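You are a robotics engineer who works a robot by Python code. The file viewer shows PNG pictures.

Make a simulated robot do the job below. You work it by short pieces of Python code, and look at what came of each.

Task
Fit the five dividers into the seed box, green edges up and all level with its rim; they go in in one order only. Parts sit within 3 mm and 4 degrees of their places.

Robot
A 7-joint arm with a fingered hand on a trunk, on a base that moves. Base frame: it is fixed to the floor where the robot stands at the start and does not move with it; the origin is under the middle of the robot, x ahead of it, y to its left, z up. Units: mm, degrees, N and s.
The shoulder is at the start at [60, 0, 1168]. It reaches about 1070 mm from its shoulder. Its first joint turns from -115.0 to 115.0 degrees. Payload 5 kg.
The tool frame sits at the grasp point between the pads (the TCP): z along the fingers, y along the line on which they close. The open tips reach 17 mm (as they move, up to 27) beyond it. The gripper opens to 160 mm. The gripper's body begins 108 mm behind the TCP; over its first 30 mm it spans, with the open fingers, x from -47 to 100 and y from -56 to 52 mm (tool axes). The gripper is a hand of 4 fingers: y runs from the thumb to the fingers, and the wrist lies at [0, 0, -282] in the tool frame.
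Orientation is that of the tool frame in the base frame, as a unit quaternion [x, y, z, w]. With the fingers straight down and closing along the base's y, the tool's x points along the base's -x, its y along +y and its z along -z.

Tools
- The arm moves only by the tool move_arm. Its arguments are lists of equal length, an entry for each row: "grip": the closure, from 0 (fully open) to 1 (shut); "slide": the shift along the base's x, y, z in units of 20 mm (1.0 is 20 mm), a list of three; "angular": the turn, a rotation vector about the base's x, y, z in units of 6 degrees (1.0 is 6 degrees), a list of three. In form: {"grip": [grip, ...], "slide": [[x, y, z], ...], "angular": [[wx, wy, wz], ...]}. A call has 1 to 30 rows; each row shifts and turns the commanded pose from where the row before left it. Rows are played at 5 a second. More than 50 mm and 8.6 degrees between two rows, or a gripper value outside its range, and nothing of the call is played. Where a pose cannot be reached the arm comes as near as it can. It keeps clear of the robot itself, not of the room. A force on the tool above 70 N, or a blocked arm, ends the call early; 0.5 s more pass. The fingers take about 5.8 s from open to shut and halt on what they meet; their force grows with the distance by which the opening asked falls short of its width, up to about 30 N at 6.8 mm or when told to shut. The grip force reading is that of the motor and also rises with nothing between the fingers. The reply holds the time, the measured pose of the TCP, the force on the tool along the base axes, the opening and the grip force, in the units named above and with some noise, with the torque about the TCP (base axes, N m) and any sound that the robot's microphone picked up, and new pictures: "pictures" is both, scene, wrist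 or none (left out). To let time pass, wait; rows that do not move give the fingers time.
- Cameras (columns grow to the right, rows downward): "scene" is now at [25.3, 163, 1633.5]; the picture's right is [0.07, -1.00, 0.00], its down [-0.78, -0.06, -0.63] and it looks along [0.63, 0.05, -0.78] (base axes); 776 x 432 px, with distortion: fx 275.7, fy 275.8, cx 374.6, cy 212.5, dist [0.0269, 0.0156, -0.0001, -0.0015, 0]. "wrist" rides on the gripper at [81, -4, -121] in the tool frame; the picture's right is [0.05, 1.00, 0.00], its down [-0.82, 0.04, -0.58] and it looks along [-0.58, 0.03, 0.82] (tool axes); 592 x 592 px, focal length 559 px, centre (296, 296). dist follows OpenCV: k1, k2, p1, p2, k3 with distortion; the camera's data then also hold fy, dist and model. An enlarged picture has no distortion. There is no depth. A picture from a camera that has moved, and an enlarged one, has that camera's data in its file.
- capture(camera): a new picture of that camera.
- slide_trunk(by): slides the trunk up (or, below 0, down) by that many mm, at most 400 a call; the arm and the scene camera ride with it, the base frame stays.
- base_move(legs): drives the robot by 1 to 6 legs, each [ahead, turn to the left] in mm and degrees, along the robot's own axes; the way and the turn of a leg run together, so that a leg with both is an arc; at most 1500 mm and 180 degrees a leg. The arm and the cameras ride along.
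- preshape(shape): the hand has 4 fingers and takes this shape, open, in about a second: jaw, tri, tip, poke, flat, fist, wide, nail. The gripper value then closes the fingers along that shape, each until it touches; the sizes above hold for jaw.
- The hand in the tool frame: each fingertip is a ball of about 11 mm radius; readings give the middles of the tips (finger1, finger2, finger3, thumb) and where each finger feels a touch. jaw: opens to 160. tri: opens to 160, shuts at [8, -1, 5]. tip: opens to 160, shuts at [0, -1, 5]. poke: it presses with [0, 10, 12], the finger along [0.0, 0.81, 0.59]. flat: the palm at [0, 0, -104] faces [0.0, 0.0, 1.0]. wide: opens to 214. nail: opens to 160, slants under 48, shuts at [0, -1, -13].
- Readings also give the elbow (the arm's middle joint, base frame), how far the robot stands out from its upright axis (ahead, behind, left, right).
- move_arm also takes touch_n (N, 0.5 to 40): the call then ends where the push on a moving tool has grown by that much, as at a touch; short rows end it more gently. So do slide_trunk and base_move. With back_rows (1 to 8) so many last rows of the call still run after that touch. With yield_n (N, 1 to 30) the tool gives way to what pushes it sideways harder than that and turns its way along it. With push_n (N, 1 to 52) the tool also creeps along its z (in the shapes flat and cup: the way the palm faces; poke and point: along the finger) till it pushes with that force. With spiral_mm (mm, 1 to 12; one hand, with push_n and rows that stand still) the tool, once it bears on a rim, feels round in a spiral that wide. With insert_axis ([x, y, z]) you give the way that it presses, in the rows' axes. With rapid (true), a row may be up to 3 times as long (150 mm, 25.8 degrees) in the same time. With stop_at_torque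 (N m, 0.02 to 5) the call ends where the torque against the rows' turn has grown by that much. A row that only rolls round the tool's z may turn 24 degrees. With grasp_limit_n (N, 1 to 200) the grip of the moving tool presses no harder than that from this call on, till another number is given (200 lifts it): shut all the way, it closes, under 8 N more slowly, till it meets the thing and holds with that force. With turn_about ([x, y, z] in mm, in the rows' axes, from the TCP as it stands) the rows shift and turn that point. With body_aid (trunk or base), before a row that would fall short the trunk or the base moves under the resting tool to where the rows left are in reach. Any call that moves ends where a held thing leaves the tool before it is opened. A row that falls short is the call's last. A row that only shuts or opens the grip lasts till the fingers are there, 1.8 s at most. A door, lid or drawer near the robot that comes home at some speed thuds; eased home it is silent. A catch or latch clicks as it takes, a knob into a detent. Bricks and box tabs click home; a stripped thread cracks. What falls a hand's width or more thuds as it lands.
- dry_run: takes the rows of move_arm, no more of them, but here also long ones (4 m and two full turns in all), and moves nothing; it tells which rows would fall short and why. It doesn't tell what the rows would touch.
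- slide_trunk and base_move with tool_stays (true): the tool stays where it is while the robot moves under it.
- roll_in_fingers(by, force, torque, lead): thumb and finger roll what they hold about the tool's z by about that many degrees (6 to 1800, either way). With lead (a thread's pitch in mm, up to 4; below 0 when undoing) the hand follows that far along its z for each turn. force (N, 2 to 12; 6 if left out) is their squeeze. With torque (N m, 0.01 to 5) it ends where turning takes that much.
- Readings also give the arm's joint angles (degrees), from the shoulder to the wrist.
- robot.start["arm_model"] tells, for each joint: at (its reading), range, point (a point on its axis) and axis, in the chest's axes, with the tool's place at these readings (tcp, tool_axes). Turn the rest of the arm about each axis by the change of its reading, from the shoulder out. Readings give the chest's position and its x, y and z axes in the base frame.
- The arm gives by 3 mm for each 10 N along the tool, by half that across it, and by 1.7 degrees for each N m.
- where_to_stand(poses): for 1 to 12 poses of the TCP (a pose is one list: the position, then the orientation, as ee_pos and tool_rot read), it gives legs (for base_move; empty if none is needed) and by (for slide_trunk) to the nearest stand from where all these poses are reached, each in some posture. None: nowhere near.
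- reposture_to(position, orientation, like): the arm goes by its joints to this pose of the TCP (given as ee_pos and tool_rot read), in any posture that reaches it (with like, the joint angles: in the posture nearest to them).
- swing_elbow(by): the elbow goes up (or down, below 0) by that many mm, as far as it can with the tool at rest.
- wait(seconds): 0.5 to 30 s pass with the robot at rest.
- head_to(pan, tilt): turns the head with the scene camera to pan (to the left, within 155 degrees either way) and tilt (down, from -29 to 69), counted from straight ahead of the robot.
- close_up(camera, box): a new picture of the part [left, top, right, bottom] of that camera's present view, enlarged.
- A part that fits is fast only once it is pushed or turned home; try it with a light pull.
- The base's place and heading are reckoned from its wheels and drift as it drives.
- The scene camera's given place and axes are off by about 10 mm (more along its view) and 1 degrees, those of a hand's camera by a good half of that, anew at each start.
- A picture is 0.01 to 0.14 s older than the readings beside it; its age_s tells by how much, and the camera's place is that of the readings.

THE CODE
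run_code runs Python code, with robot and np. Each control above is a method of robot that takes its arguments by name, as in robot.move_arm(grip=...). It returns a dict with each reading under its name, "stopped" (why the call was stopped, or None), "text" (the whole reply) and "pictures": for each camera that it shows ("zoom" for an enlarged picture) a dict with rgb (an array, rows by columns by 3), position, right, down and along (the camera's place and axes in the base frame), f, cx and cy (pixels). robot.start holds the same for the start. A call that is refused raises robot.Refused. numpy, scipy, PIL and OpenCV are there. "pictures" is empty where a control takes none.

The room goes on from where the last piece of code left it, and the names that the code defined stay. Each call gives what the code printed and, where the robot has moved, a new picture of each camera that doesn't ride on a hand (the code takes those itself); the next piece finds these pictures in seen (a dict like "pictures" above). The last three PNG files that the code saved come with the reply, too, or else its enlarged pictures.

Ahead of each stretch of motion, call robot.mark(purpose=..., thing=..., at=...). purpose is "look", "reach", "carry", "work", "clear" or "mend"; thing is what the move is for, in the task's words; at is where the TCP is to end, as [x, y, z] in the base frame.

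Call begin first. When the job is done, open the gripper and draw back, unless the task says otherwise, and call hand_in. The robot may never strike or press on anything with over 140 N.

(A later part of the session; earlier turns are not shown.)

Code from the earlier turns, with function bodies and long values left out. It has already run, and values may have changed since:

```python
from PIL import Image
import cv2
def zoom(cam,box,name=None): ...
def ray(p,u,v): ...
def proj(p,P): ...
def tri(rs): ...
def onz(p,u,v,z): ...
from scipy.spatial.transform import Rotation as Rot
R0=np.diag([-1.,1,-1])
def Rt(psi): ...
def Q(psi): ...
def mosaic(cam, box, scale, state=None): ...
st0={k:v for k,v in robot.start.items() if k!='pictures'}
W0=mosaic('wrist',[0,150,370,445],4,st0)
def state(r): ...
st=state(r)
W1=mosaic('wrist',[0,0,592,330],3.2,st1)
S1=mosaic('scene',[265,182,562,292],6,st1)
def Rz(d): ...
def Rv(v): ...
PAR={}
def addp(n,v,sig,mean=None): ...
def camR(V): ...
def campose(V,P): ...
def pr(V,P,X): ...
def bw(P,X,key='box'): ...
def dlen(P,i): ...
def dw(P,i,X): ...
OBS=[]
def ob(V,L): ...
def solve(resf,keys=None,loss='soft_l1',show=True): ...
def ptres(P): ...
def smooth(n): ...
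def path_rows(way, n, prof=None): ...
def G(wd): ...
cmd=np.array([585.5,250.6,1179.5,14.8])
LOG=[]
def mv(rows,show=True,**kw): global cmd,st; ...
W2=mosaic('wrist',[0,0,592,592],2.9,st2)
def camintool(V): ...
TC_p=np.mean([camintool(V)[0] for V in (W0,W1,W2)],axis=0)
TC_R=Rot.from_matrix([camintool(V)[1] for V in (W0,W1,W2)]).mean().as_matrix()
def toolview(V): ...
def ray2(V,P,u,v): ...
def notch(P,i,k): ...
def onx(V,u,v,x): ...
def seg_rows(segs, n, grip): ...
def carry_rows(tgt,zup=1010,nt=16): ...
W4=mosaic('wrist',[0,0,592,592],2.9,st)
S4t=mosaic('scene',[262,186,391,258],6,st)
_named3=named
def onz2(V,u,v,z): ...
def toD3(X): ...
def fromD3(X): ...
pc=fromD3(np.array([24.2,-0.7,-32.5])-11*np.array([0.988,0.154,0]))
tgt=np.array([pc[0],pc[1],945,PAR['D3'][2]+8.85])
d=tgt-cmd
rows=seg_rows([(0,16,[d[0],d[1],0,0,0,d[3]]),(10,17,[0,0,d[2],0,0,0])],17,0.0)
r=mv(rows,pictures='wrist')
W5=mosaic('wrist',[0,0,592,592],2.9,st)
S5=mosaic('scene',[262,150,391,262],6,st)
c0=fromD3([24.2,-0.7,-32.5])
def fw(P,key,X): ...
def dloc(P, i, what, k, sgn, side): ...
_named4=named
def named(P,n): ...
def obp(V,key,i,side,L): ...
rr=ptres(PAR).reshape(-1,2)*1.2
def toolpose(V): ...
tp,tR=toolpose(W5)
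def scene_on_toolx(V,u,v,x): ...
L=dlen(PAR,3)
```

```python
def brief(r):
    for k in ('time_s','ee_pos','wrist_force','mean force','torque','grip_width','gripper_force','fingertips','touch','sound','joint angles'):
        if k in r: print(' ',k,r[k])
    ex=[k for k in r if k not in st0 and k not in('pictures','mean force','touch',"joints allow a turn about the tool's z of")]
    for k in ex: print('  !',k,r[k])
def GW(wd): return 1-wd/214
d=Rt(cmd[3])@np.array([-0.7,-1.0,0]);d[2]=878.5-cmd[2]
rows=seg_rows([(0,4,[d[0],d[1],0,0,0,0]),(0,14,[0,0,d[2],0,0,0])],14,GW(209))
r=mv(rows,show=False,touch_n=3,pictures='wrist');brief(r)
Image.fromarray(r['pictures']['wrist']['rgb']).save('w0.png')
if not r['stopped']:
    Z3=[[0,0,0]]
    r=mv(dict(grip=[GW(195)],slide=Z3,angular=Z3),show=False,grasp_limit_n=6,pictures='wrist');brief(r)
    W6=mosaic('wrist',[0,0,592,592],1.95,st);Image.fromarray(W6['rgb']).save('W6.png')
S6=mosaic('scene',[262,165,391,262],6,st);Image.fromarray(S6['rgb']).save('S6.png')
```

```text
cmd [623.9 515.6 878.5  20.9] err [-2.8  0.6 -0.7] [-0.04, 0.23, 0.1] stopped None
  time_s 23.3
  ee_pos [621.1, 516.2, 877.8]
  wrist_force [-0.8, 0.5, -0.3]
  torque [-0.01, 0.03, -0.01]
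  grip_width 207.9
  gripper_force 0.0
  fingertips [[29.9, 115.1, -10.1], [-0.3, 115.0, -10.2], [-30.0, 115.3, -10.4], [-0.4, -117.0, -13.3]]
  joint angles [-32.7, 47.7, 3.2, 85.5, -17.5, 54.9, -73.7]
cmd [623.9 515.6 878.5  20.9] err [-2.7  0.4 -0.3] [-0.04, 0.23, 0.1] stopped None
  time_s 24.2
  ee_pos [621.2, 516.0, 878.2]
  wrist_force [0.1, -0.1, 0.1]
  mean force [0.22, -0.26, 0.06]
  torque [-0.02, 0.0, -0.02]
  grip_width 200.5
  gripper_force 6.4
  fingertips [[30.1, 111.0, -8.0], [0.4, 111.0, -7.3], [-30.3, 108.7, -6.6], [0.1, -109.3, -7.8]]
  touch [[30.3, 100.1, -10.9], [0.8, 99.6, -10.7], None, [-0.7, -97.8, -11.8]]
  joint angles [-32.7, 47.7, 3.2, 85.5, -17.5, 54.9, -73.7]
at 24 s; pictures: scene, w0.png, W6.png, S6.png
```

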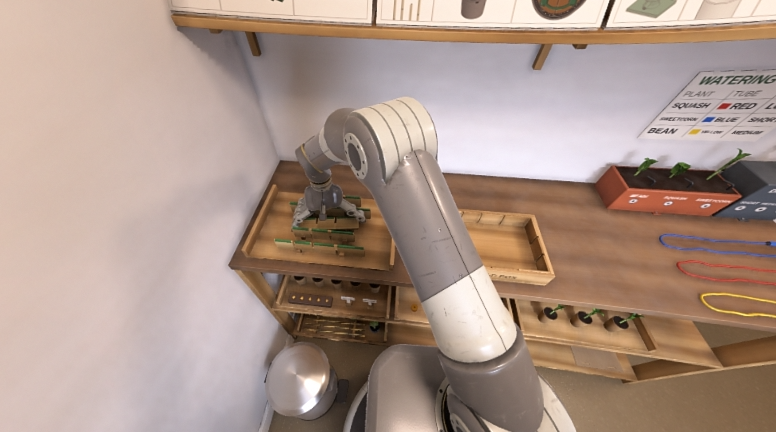

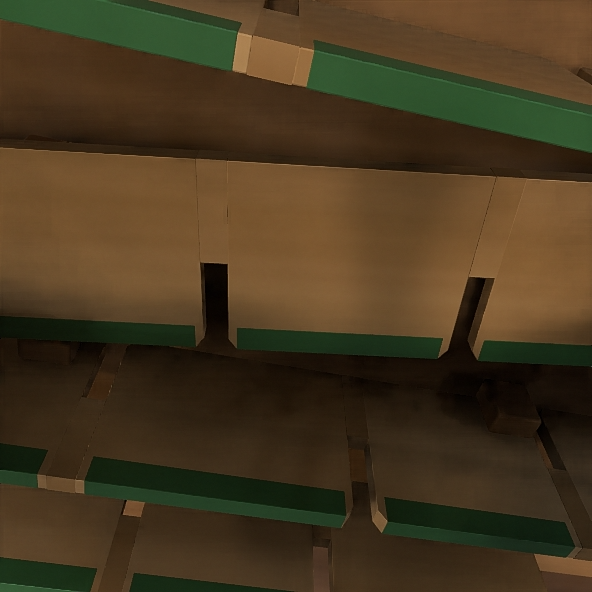

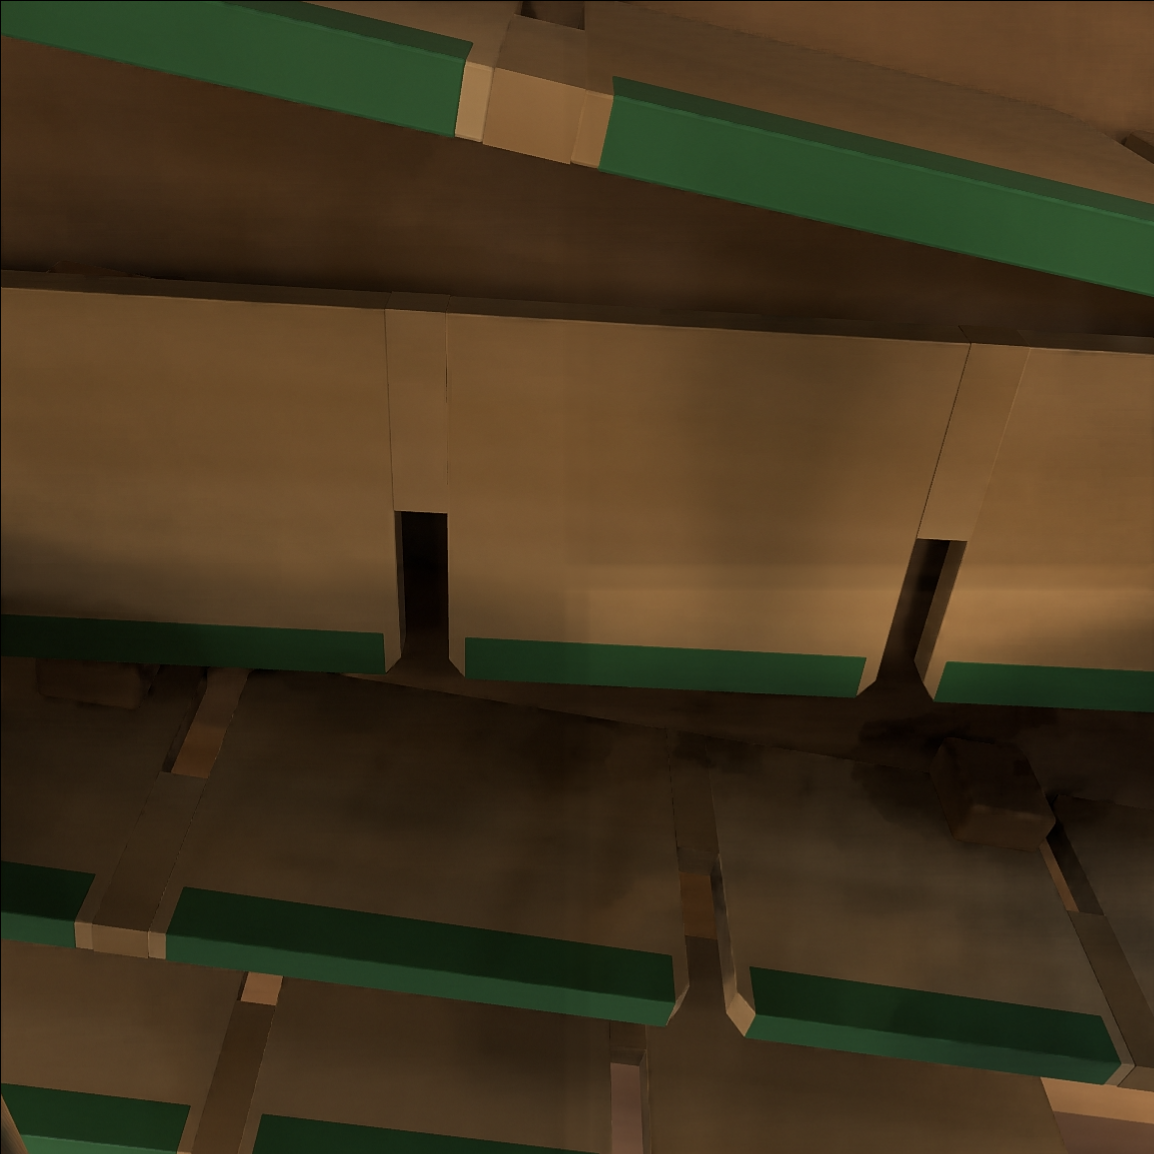

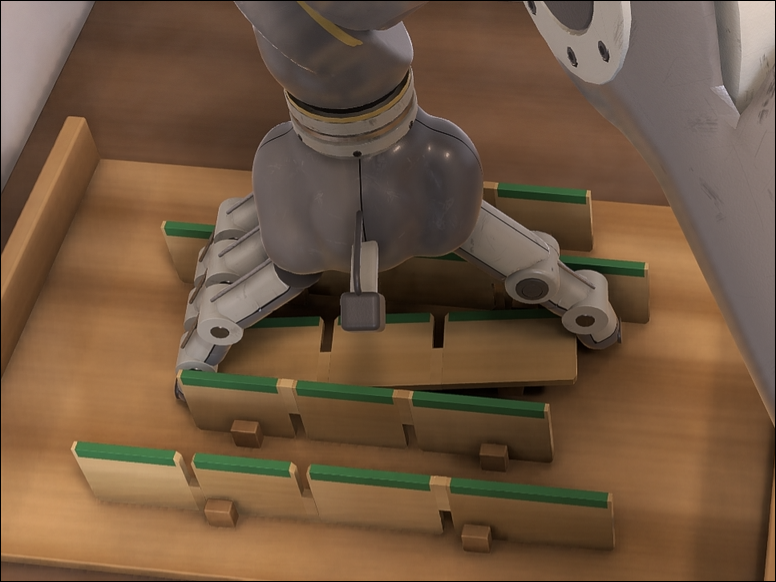

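```python
g=GW(195)
rows=dict(grip=[g]*7,slide=[[0,0,z/20] for z in (2,4,4,2,0,0,0)],angular=Z3*7)
r=mv(rows,show=False,pictures='wrist');brief(r)
W7=mosaic('wrist',[0,0,592,592],1.95,st);Image.fromarray(W7['rgb']).save('W7.png')
```

```text
cmd [623.9 515.6 890.5  20.9] err [-2.7  1.2  0.2] [-0.04, 0.23, 0.1] stopped None
  time_s 25.7
  ee_pos [621.2, 516.8, 890.7]
  wrist_force [-0.2, -0.2, -0.7]
  mean force [-0.17, 0.27, -0.14]
  torque [0.03, 0.04, -0.01]
  grip_width 200.4
  gripper_force 5.9
  fingertips [[30.3, 110.4, -6.5], [-0.2, 109.6, -6.4], [-30.3, 108.7, -6.6], [0.1, -109.3, -7.8]]
  touch [[29.9, 100.4, -10.0], [0.9, 100.2, -9.9], None, [-0.6, -97.8, -10.7]]
  joint angles [-32.7, 46.6, 3.3, 85.4, -17.9, 56.3, -74.1]
at 26 s; pictures: scene, W7.png
```

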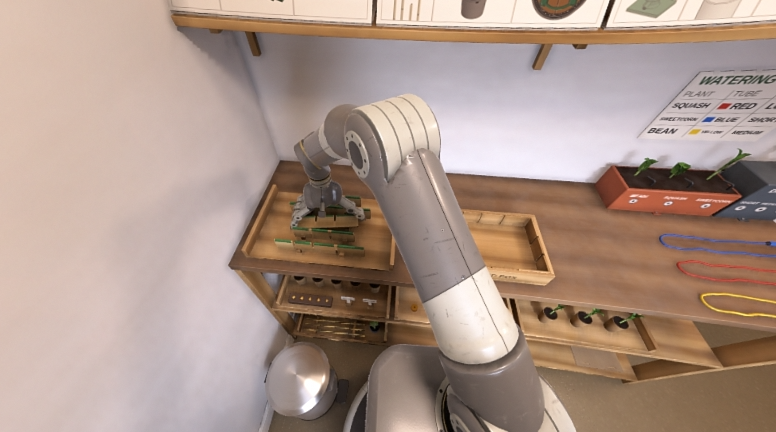

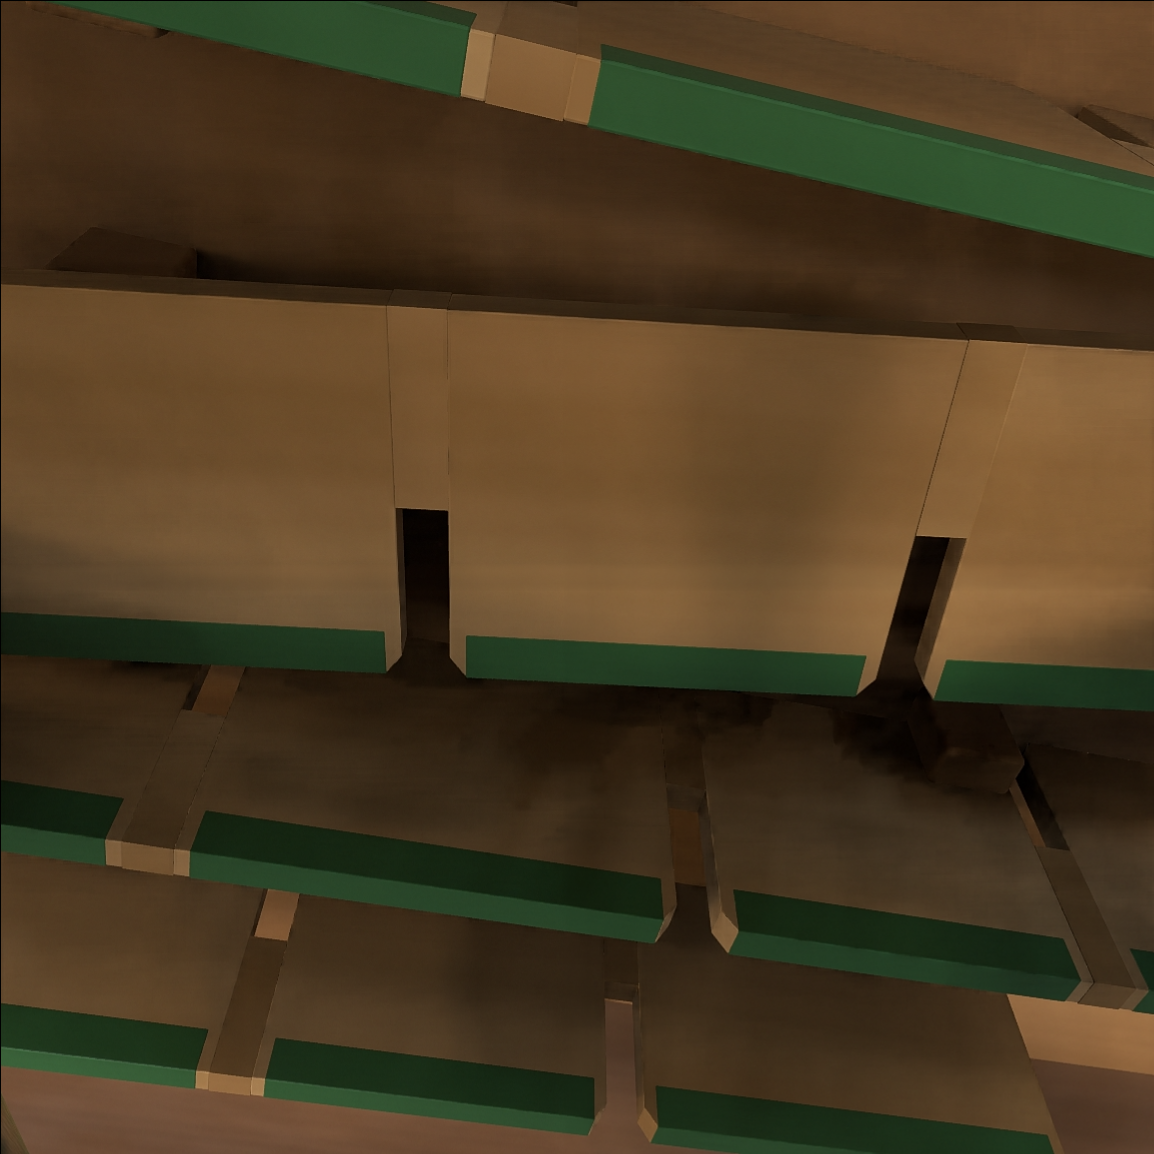

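```python
from scipy.ndimage import map_coordinates,gaussian_filter1d
def find_edges(V,segs,search=6,step=8,minq=3.0,mask=None):
    # segs: (n,2,3) world segments; returns seg index, t, measured px, normal
    if '_f' not in V: V['_f']=cv2.GaussianBlur(np.sqrt(V['rgb'].astype(np.float32)/255)*255,(0,0),0.7)
    im=V['_f'];h,w_=im.shape[:2];out=[]
    offs=np.arange(-search-1,search+1.01,0.5)
    for i,(a,b) in enumerate(segs):
        p,R=campose(V,PAR)
        if min(((a-p)@R)[2],((b-p)@R)[2])<15: continue
        ua,ub=pr(V,PAR,[a,b]);Lp=np.linalg.norm(ub-ua)
        if Lp<8: continue
        n=max(1,min(int(Lp/step),40));m=min(3.5/Lp,0.3);ts=m+(1-2*m)*(np.arange(n)+0.5)/n
        e=(ub-ua)/Lp;nr=np.array([-e[1],e[0]])
        for t,u in zip(ts,pr(V,PAR,a+ts[:,None]*(b-a))):
            if not(search+5<u[0]<w_-search-5 and search+5<u[1]<h-search-5): continue
            if mask is not None and mask[int(u[1]),int(u[0])]: continue
            pts=u-0.5+offs[:,None,None]*nr+np.arange(-2,3)[None,:,None]*e
            prof=np.stack([map_coordinates(im[...,c],[pts[...,1],pts[...,0]],order=1).mean(1) for c in range(3)],-1)
            gr=np.linalg.norm(gaussian_filter1d(prof,1.5,axis=0,order=1),axis=1)*2
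            k=np.argmax(gr[2:-2])+2
            if gr[k]<minq or gr[k]<gr[k-1] or gr[k]<gr[k+1]: continue
            dk=0.5*(gr[k-1]-gr[k+1])/(gr[k-1]-2*gr[k]+gr[k+1]-1e-9)
            out.append((i,t,*(u+(offs[k]+0.5*dk)*nr),*nr))
    return np.array(out).reshape(-1,6)
def edge_res(V,P,segs,E,sig=0.7):
    i=E[:,0].astype(int);X=segs[i,0]+E[:,1:2]*(segs[i,1]-segs[i,0])
    return ((pr(V,P,X)-E[:,2:4])*E[:,4:6]).sum(1)/sig
NT={1:'UUD',2:'DD',3:'UU',4:'DUD',5:'DU'}
def green_spans(P,i):
    L=dlen(P,i)-P['ch'][0];ns=sorted(notch(P,i,k) for k in range(len(NT[i])));gw=P['gw'][0]
    e=[-L]+[x for n in ns for x in(n-gw,n+gw)]+[L];return list(zip(e[::2],e[1::2]))
def face_segs(P,i,side,top=True,bottom=True):
    x=side*P['th'][0]/2;gd=P['gd'][0];H=P['Hd'][0];S=[];nw=P['nw'][0]/2;nd=P['nd'][0]
    for a,b in green_spans(P,i):
        S+=[[[x,a,-gd],[x,b,-gd]],[[x,a,-gd],[x,a,0]],[[x,b,-gd],[x,b,0]]]
        if top: S+=[[[x,a,0],[x,b,0]]]
        if bottom: S+=[[[x,a,-H],[x,b,-H]]]
    for k,c in enumerate(NT[i]):
        n=notch(P,i,k);z=-nd if c=='U' else -H+nd
        S+=[[[x,n-nw,z],[x,n+nw,z]]]
    return np.array(S)
def xf(fn,S): return fn(S.reshape(-1,3)).reshape(-1,2,3)
def overlay(V,segs,name,E=None,crop=None,scale=1):
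    im=V['rgb'].copy()
    if scale!=1: im=cv2.resize(im,None,fx=scale,fy=scale,interpolation=cv2.INTER_CUBIC)
    p,R=campose(V,PAR)
    for a,b in segs:
        if min(((a-p)@R)[2],((b-p)@R)[2])<15: continue
        u=(pr(V,PAR,[a,b])*scale-0.5)*16
        cv2.line(im,tuple(np.round(u[0]).astype(int).tolist()),tuple(np.round(u[1]).astype(int).tolist()),(0,255,255),1,cv2.LINE_AA,4)
    if E is not None:
        for e in E: cv2.circle(im,(int(e[2]*scale),int(e[3]*scale)),1,(255,0,0),-1)
    if crop: im=im[int(crop[1]*scale):int(crop[3]*scale),int(crop[0]*scale):int(crop[2]*scale)]
    Image.fromarray(im).save(name)
def fit_edges(V,segfn,keys,searches=(10,5,3),mask=None,show=True,minq=3.0):
    for s_ in searches:
        E=find_edges(V,segfn(PAR),s_,mask=mask,minq=minq)
        solve(lambda P:edge_res(V,P,segfn(P),E),keys,show=show and s_==searches[-1])
    rr=edge_res(V,PAR,segfn(PAR),E,1)
    if show: print('  n',len(E),'median |res| px',np.median(np.abs(rr)).round(2))
    return E
# hand frame 'h': tool frame turned so that z is up (x_h=-x_tool, y_h=y_tool, z_h=-z_tool)
def handview(V):
    T=dict(V);T.update(position=R0@TC_p,_R=R0@TC_R,jit=None,stage=None);return T
addp('H3',[11.5,1,8.6,0,90,0],30)
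sf=lambda P: xf(lambda X:fw(P,'H3',X),face_segs(P,3,-1))
for V in (W6,W7):
    Hh=handview(V);E=fit_edges(Hh,sf,['H3'],(14,6,3))
overlay(Hh,sf(PAR),'t.png',E)
```

```text
H3 [12.22, 0.7, 9.02, 0.19, 89.59, 0.08] +- [0.07, 0.02, 0.07, 0.03, 0.11, 0.05]
  n 278 median |res| px 0.31
H3 [12.3, 0.78, 8.7, 0.22, 88.74, 0.16] +- [0.07, 0.03, 0.07, 0.03, 0.11, 0.05]
  n 279 median |res| px 0.34
at 26 s; pictures: t.png
```

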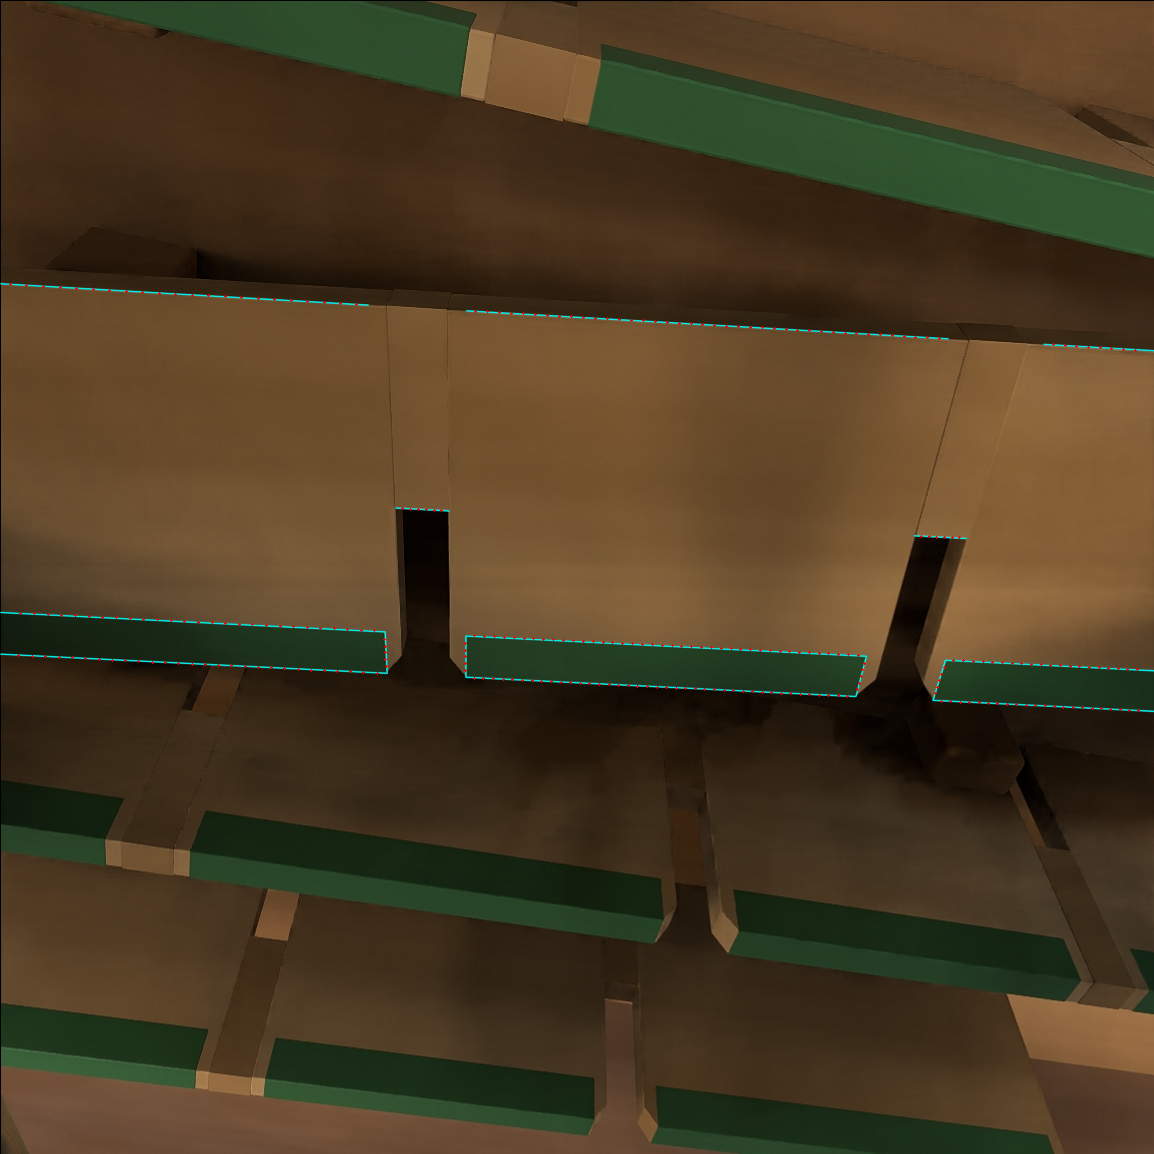

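```python
rows=dict(grip=[g]*7,slide=[[0,0,z/20] for z in (3,7,9,10,9,7,3)],angular=Z3*7)
r=mv(rows,show=False,pictures='wrist');brief(r)
W8=mosaic('wrist',[0,0,592,592],1.95,st)
Hh=handview(W8);E=fit_edges(Hh,sf,['H3'],(14,6,3))
overlay(Hh,sf(PAR),'t.png',E,scale=0.6)
```

```text
cmd [623.9 515.6 938.5  20.9] err [-0.7 -0.1 -0.4] [-0.04, 0.23, 0.1] stopped None
  time_s 27.4
  ee_pos [623.2, 515.5, 938.1]
  wrist_force [-0.4, -0.5, 0.6]
  torque [-0.03, 0.02, 0.05]
  grip_width 201.4
  gripper_force 5.9
  fingertips [[30.3, 110.4, -6.5], [-0.2, 109.6, -6.4], [-30.3, 108.7, -6.6], [0.1, -109.3, -7.8]]
  touch [[29.3, 100.0, -10.0], [-0.2, 99.8, -9.3], None, [0.0, -98.1, -10.6]]
  joint angles [-32.4, 42.5, 3.5, 84.9, -19.4, 61.8, -76.0]
H3 [12.24, 0.38, 8.95, 0.21, 88.78, -0.08] +- [0.07, 0.02, 0.07, 0.03, 0.11, 0.05]
  n 270 median |res| px 0.24
at 27 s; pictures: scene, t.png
```

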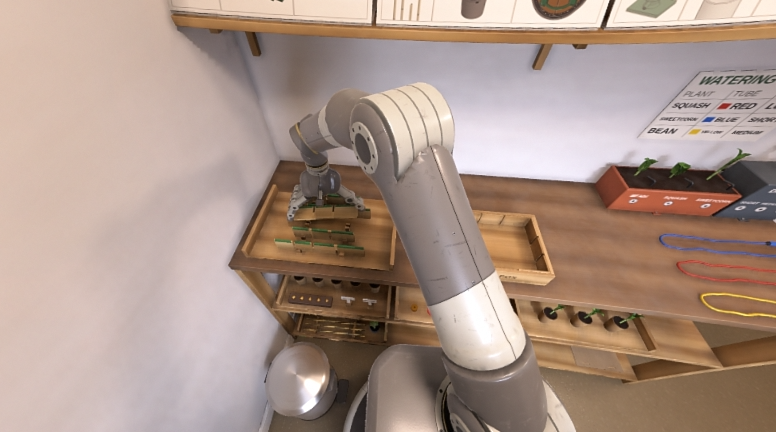

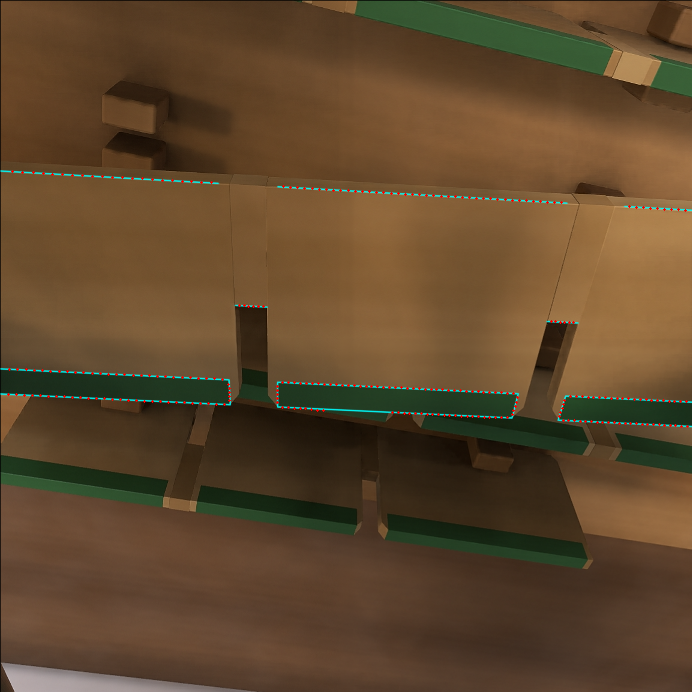

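```python
# general pose: C=[x,y,z,psi,lean,roll]; R_hand=Rz(psi)Ry(-lean)Rx(roll)
C=np.r_[cmd[:3]+[-1.7,0.75,-0.15],cmd[3]+0.1,0,0]
def RH(c): return Rz(c[3])@Rv([0,-c[4],0])@Rv([c[5],0,0])
def prof(m,ramp_rows=3.5):
    t=(np.arange(m)+0.5)/m;ramp=min(0.5,ramp_rows/m);v=np.sin(np.pi/2*np.clip(np.minimum(t,1-t)/ramp,0,1))**1.5;return v/v.sum()
def seg_poses(segs,n,c0=None):
    D=np.zeros((n,6))
    for a,b,d in segs: D[a:b]+=np.outer(prof(b-a),d)
    return (C if c0 is None else c0)+np.cumsum(D,0)
def to_rows(poses,grip,c0=None):
    ps=np.vstack([C if c0 is None else c0,poses])
    ang=[(Rot.from_matrix(RH(b)@RH(a).T).as_rotvec(degrees=True)/6).tolist() for a,b in zip(ps[:-1],ps[1:])]
    n=len(poses);g=[float(grip)]*n if np.isscalar(grip) else [float(x) for x in grip]
    return dict(grip=g,slide=(np.diff(ps[:,:3],axis=0)/20).tolist(),angular=ang)
def go(poses,grip,**kw):
    global C,st
    poses=np.atleast_2d(poses);r=robot.move_arm(**to_rows(poses,grip),**kw);st=state(r)
    C=np.array(poses[-1],float);st['C']=C.copy();LOG.append(st)
    Rm=Rot.from_quat(st['tool_rot']).as_matrix()
    print('C',C,'err',np.array(st['ee_pos'])-C[:3],np.round(Rot.from_matrix(Rm@(RH(C)@R0).T).as_rotvec(degrees=True),2).tolist(),'stopped',r['stopped'])
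    brief(r);return r
def dry(poses,grip,c0=None):
    rows=to_rows(np.atleast_2d(poses),grip,c0);print('max step',(np.linalg.norm(rows['slide'],axis=1).max()*20).round(1),(np.linalg.norm(rows['angular'],axis=1).max()*6).round(1));print(robot.dry_run(**rows)['text'])
def pose_from(pw,ph,psi,lean=0,roll=0):
    c=np.r_[0,0,0,psi,lean,roll].astype(float);c[:3]=np.array(pw)-RH(c)@np.array(ph);return c
PV=np.array([0,0,10.5]);psiB=PAR['box'][3]-270
bo=PAR['AB'][1]+PAR['t'][0]
T=pose_from(bw(PAR,[-28,bo+24.6+7,17])[0],PV,psiB,50);d=T-C;print(T)
ps=seg_poses([(0,6,[0,0,975-C[2],0,0,0]),(1,23,[d[0],d[1],0,0,0,0]),(0,25,[0,0,0,d[3],0,0]),(17,30,[0,0,0,0,50,0]),(22,30,[0,0,T[2]-975,0,0,0])],30)
dry(ps,g)
T2_=pose_from(bw(PAR,[-28,bo,25])[0],PV,psiB,0);T3_=pose_from(bw(PAR,[0,-52,50])[0],PV,psiB,0)
dry(np.vstack([ps[1::2],T2_,T3_]),g)
```

```text
[ 627.2  176.8  929.6 -257.4   50.     0. ]
max step 19.1 13.7
every row is in reach
fingertips at the last pose, as now bent (base frame): [[526.0, 128.0, 911.0], [522.0, 147.0, 934.0], [519.0, 166.0, 957.0], [737.0, 194.0, 935.0]]
max step 204.6 50.0
every row is in reach
fingertips at the last pose, as now bent (base frame): [[607.0, -106.0, 966.0], [600.0, -76.0, 966.0], [595.0, -47.0, 965.0], [815.0, -29.0, 967.0]]
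at 27 s; pictures: scene
```

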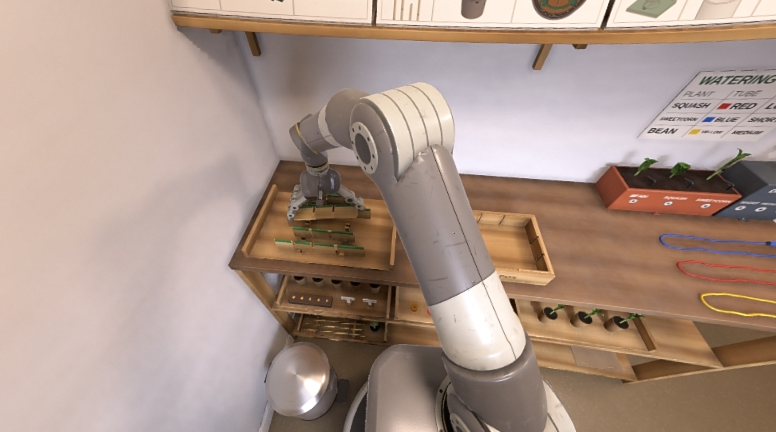

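```python
robot.mark(purpose='mend',thing='fallen first divider: stand it upright against the seed box wall',at=T2_[:3].tolist())
r=go(ps,g,rapid=True,pictures='wrist')
W9=mosaic('wrist',[0,0,592,592],1.95,st)
S9=mosaic('scene',[385,190,514,292],6,st)
Hh=handview(W9);overlay(Hh,sf(PAR),'t.png')
Image.fromarray(S9['rgb']).save('S9.png')
```

```text
C [ 627.2  176.8  929.6 -257.4   50.     0. ] err [ 2.7 -0.6  1.2] [-0.31, 0.09, 0.02] stopped None
  time_s 33.8
  ee_pos [629.9, 176.2, 930.8]
  wrist_force [-0.1, -0.4, -0.1]
  torque [0.01, 0.02, -0.01]
  grip_width 200.6
  gripper_force 6.1
  fingertips [[30.3, 110.4, -6.5], [-0.2, 109.6, -6.4], [-30.3, 108.7, -6.6], [0.1, -109.3, -7.8]]
  touch [[29.9, 100.0, -8.8], [0.2, 99.7, -9.6], None, [-1.3, -97.7, -11.9]]
  joint angles [-8.0, 44.1, -37.2, 118.6, 41.0, 96.7, 76.2]
at 34 s; pictures: scene, t.png, S9.png
```

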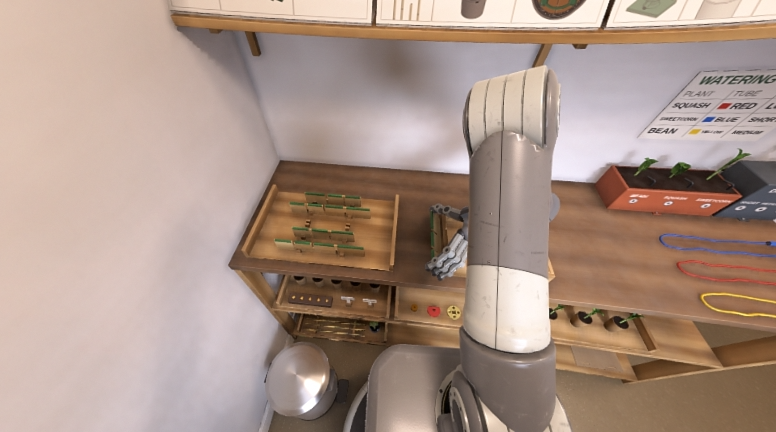

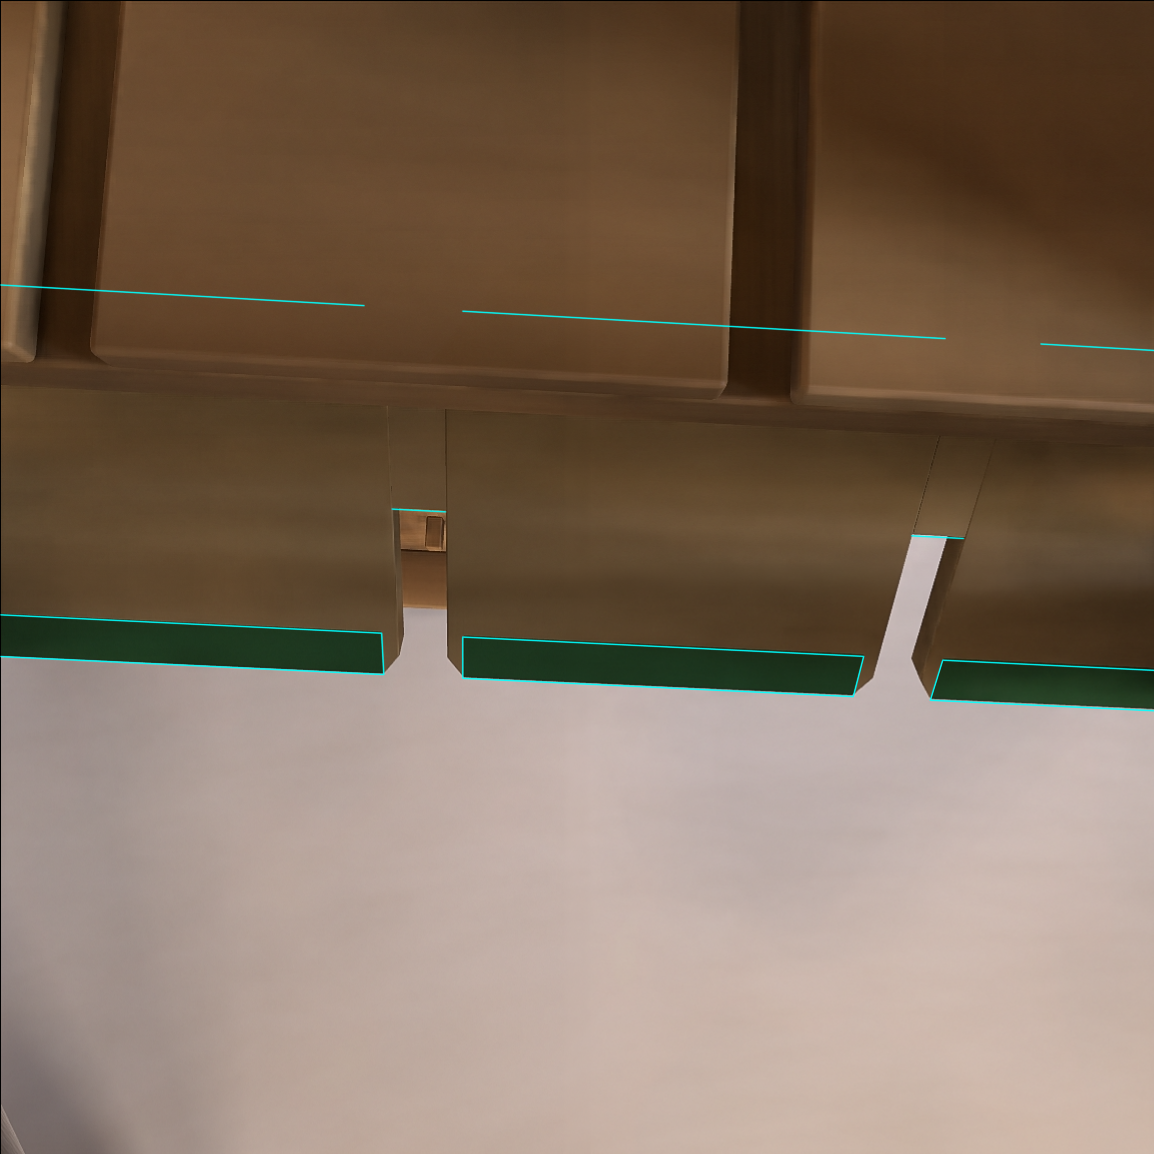

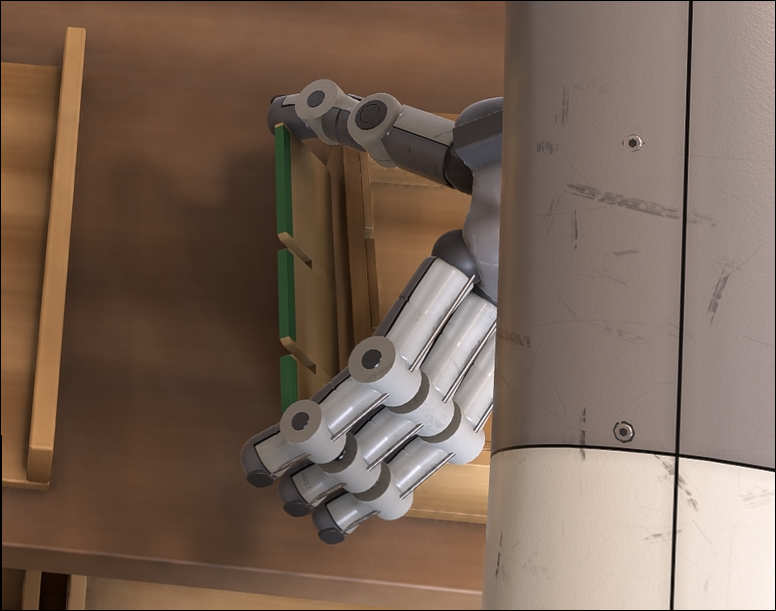

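```python
def arc_pose(th,lean,extra=0,Rr=37.8,zf=-12.7,a=-28):
    return pose_from(bw(PAR,[a,bo+1.0+Rr*np.cos(np.radians(th))+extra,zf+Rr*np.sin(np.radians(th))])[0],PV,psiB,lean)
ps=[arc_pose(49.4,50,e) for e in (4,2,0.5)]+[arc_pose(49.4+15.6*t,50-10*t) for t in np.linspace(0,1,9)[1:]]
ps+= [ps[-1]]*2
r=go(ps,g,pictures='wrist')
W10=mosaic('wrist',[0,0,592,592],1.95,st)
S10=mosaic('scene',[385,190,514,292],6,st)
Hh=handview(W10);overlay(Hh,sf(PAR),'t.png')
Image.fromarray(S10['rgb']).save('S10.png')
```

```text
C [ 630.7  161.3  932.8 -257.4   40.     0. ] err [ 0.3 -0.2  0.3] [0.34, 0.08, -0.12] stopped stopped in row 11: the held thing left the tool; the commanded pose is now the measured one
  time_s 36.2
  ee_pos [631.0, 161.1, 933.1]
  wrist_force [-0.4, -1.4, 0.5]
  torque [0.01, -0.07, -0.07]
  grip_width 194.7
  gripper_force 0.0
  fingertips [[29.7, 108.2, -6.4], [0.1, 107.8, -4.1], [-30.1, 107.0, -5.5], [-0.1, -106.4, -4.6]]
  joint angles [-15.8, 41.0, -44.3, 120.5, 41.7, 89.6, 82.6]
  ! stopped in row 11 the held thing left the tool; the commanded pose is now the measured one
at 36 s; pictures: scene, t.png, S10.png
```

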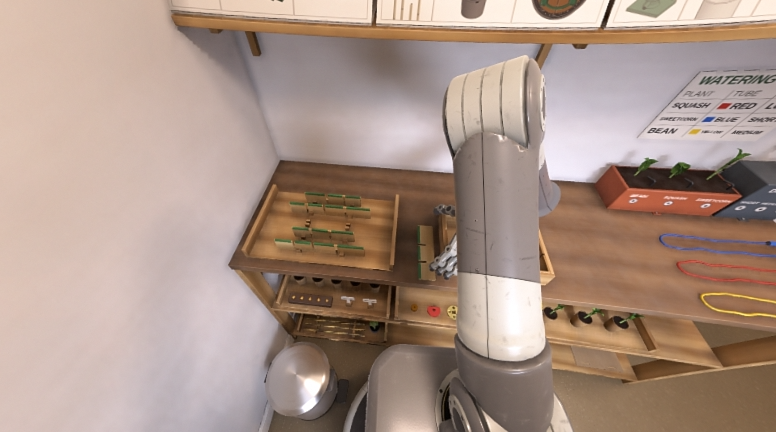

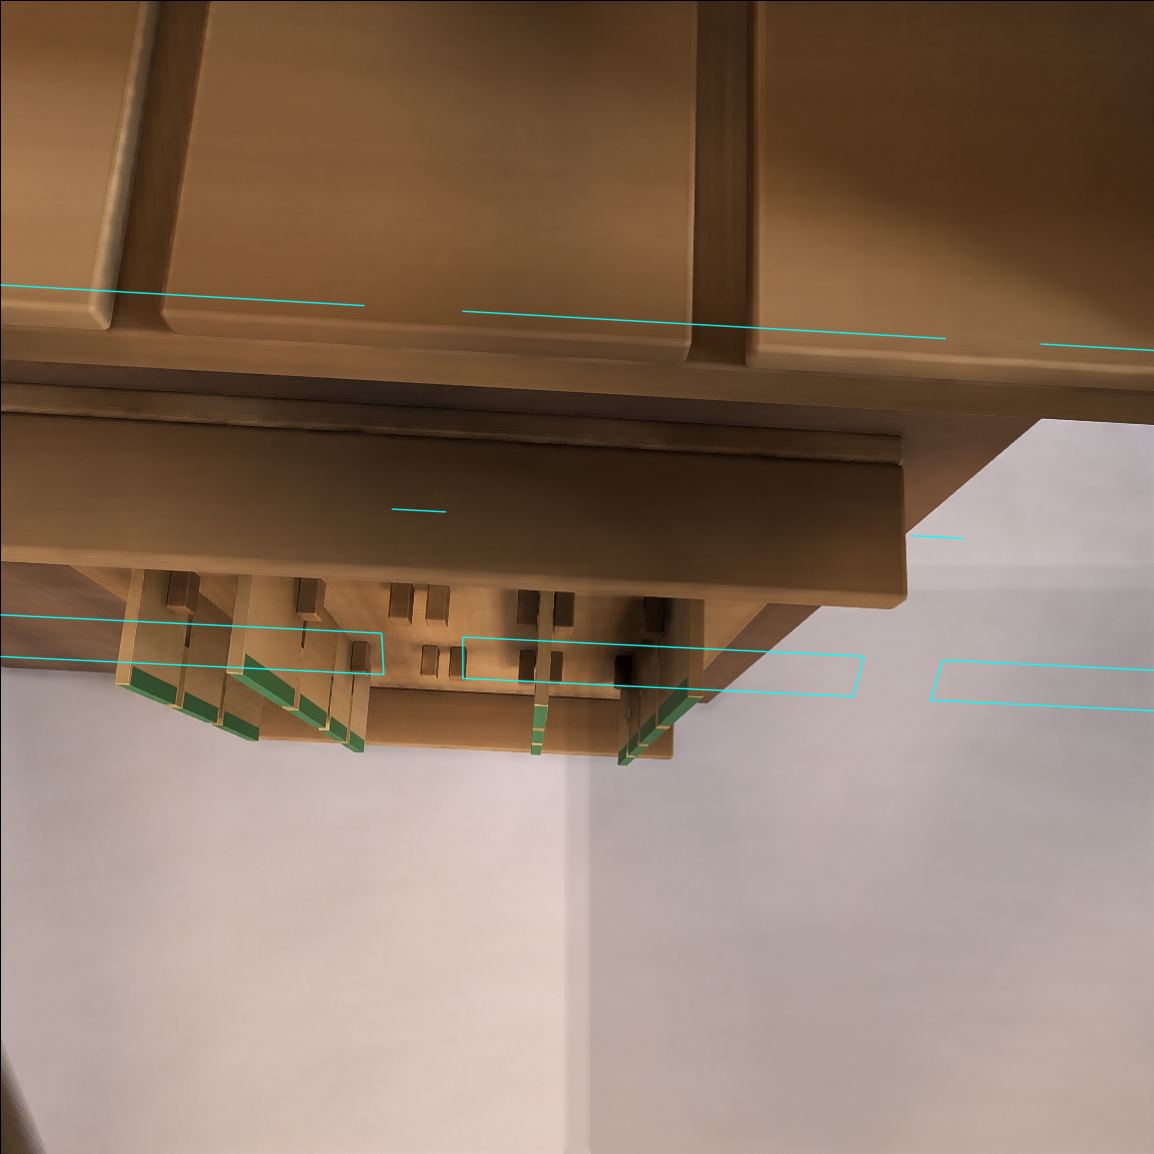

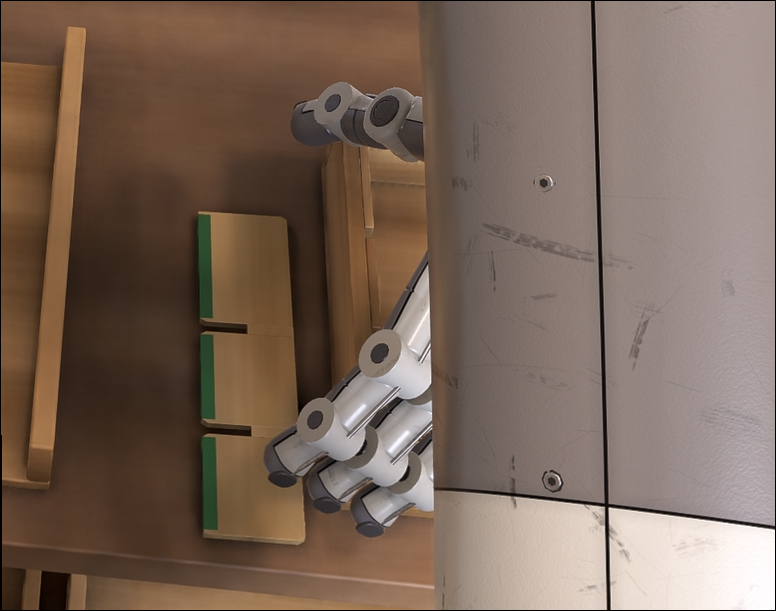

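```python
def toB(X): return (np.array(X)-PAR['box'][:3])@Rz(PAR['box'][3])
zt=861.0
Pp=np.array([onz2(S10,a,b,zt+5) for a,b in [(198,211),(203,532),(287,218),(305,537)]]);print(toB(Pp),np.linalg.norm(Pp[0]-Pp[1]))
dd=Pp[0]-Pp[1];yaw=np.degrees(np.arctan2(dd[1],dd[0]));print('yaw',yaw)
print('edge',toB([onz2(S10,a,b,zt) for a,b in [(5,546),(200,563),(425,584)]]),toB([onz2(W0,a,b,zt) for a,b in [(5,60),(380,3)]]))
print('tray',toB([onz2(S10,a,b,zt) for a,b in [(49,490)]]),toB([onz2(S10,a,b,908) for a,b in [(86,28),(55,448)]]))
def box_segs(P,which='rim'):
    A,B=P['AB'];t=P['t'][0];l=P['l'][0];g_=P['g'][0]/2;H=P['H'][0];S=[]
    for s_ in (-1,1):
        S+=[[[s_*(A+t),-B-t,0],[s_*(A+t),0,0]],[[s_*(A+t),0,0],[s_*(A+t),B+t,0]],[[-A-t,s_*(B+t),0],[A+t,s_*(B+t),0]]]
        eb=[-B+l]+[x for n in sorted(P['gb']) for x in(n-g_,n+g_)]+[B-l];ea=[-A+l]+[x for n in sorted(P['ga']) for x in(n-g_,n+g_)]+[A-l]
        for a,b in zip(eb[::2],eb[1::2]): S+=[[[s_*(A-l),a,0],[s_*(A-l),b,0]]]
        for a,b in zip(ea[::2],ea[1::2]): S+=[[[a,s_*(B-l),0],[b,s_*(B-l),0]]]
        for x in eb[1:-1]: S+=[[[s_*(A-l),x,0],[s_*A,x,0]]]
        for x in ea[1:-1]: S+=[[[x,s_*(B-l),0],[x,s_*B,0]]]
    return np.array(S)
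overlay(S10,xf(lambda X:bw(PAR,X),box_segs(PAR)),'t.png',crop=[150,100,480,600],scale=2)
```

```text
[[  67.3  221.3  -53.3]
 [-130.7  217.6  -53.3]
 [  67.6  170.9  -53.3]
 [-128.2  167.4  -53.3]] 198.03317065859966
yaw 13.65145235781103
edge [[-146.   314.8  -58.3]
 [-145.   218.4  -58.3]
 [-144.5  108.9  -58.3]] [[-146.9 -100.   -58.3]
 [-146.4  -18.7  -58.3]]
tray [[-113.3  295.   -58.3]] [[ 163.4  292.8  -11.3]
 [-114.6  294.4  -11.3]]
at 36 s; pictures: t.png
```

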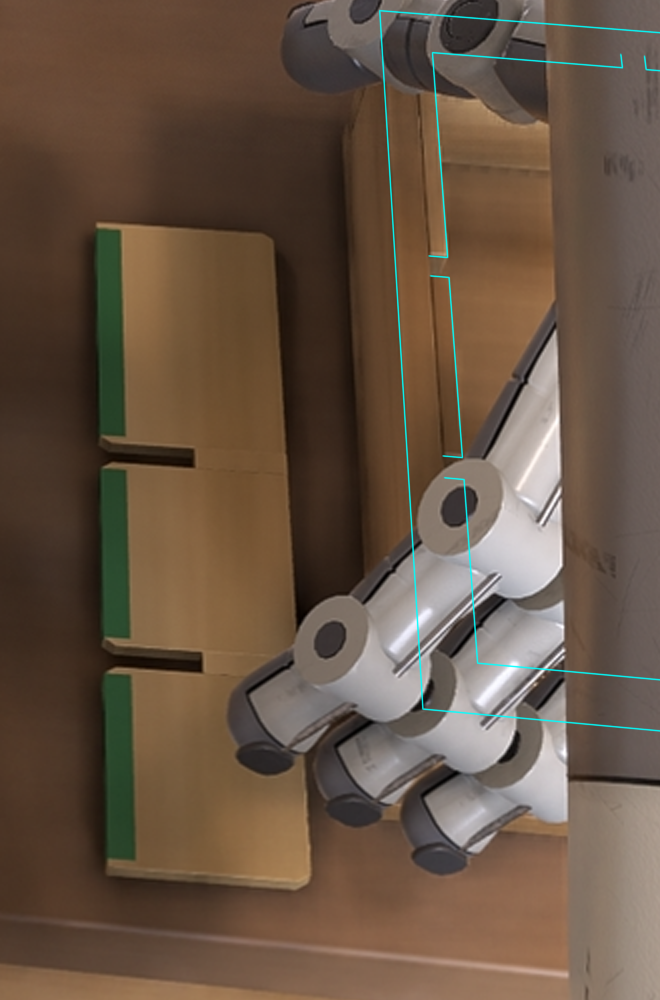

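```python
yawP=13.65
T=np.r_[bw(PAR,[-9.5,209.9,0])[0],yawP-90,0,-4];T[2]=908;d=T-C
ps=seg_poses([(0,7,[0,0,968-C[2],0,0,0]),(1,11,[0,0,0,0,d[4],0]),(2,20,[d[0],d[1],0,0,0,0]),(4,22,[0,0,0,d[3],0,d[5]]),(20,27,[0,0,T[2]-968,0,0,0])],27)
dry(ps,g)
robot.mark(purpose='mend',thing='fallen first divider: slide it to the table edge',at=bw(PAR,[-114,208,-34])[0].tolist())
r=go(ps,g,rapid=True)
r=robot.preshape(shape='jaw');st=state(r);brief(r)
W11=mosaic('wrist',[0,0,592,592],1.95,st)
S11=mosaic('scene',[365,190,494,300],6,st)
Image.fromarray(W11['rgb']).save('W11.png');Image.fromarray(S11['rgb']).save('S11.png')
```

```text
max step 15.4 13.4
every row is in reach
fingertips at the last pose, as now bent (base frame): [[740.0, 255.0, 906.0], [747.0, 226.0, 905.0], [753.0, 197.0, 907.0], [538.0, 176.0, 921.0]]
C [640.6 201.5 908.  -76.3  -0.   -4. ] err [ 1.2  0.6 -1.8] [-0.51, 0.02, -0.06] stopped None
  time_s 42.0
  ee_pos [641.8, 202.1, 906.2]
  wrist_force [0.3, -0.1, 0.0]
  torque [-0.02, 0.0, 0.01]
  grip_width 196.6
  gripper_force 0.1
  fingertips [[29.7, 108.2, -6.4], [0.1, 107.8, -4.1], [-30.4, 107.9, -4.4], [-0.4, -110.6, -8.3]]
  joint angles [-24.8, 30.0, -21.7, 117.1, 4.7, 46.6, -18.9]
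  time_s 42.9
  ee_pos [641.7, 202.1, 906.5]
  wrist_force [-0.2, 0.4, 0.4]
  torque [-0.01, -0.05, 0.0]
  grip_width 158.5
  gripper_force 0.0
  fingertips [[29.8, 92.1, 6.2], [0.2, 91.5, 5.6], [-30.2, 92.0, 6.0], [-0.7, -93.0, 3.6]]
  joint angles [-24.8, 30.0, -21.7, 117.1, 4.7, 46.6, -18.9]
at 43 s; pictures: scene, W11.png, S11.png
```

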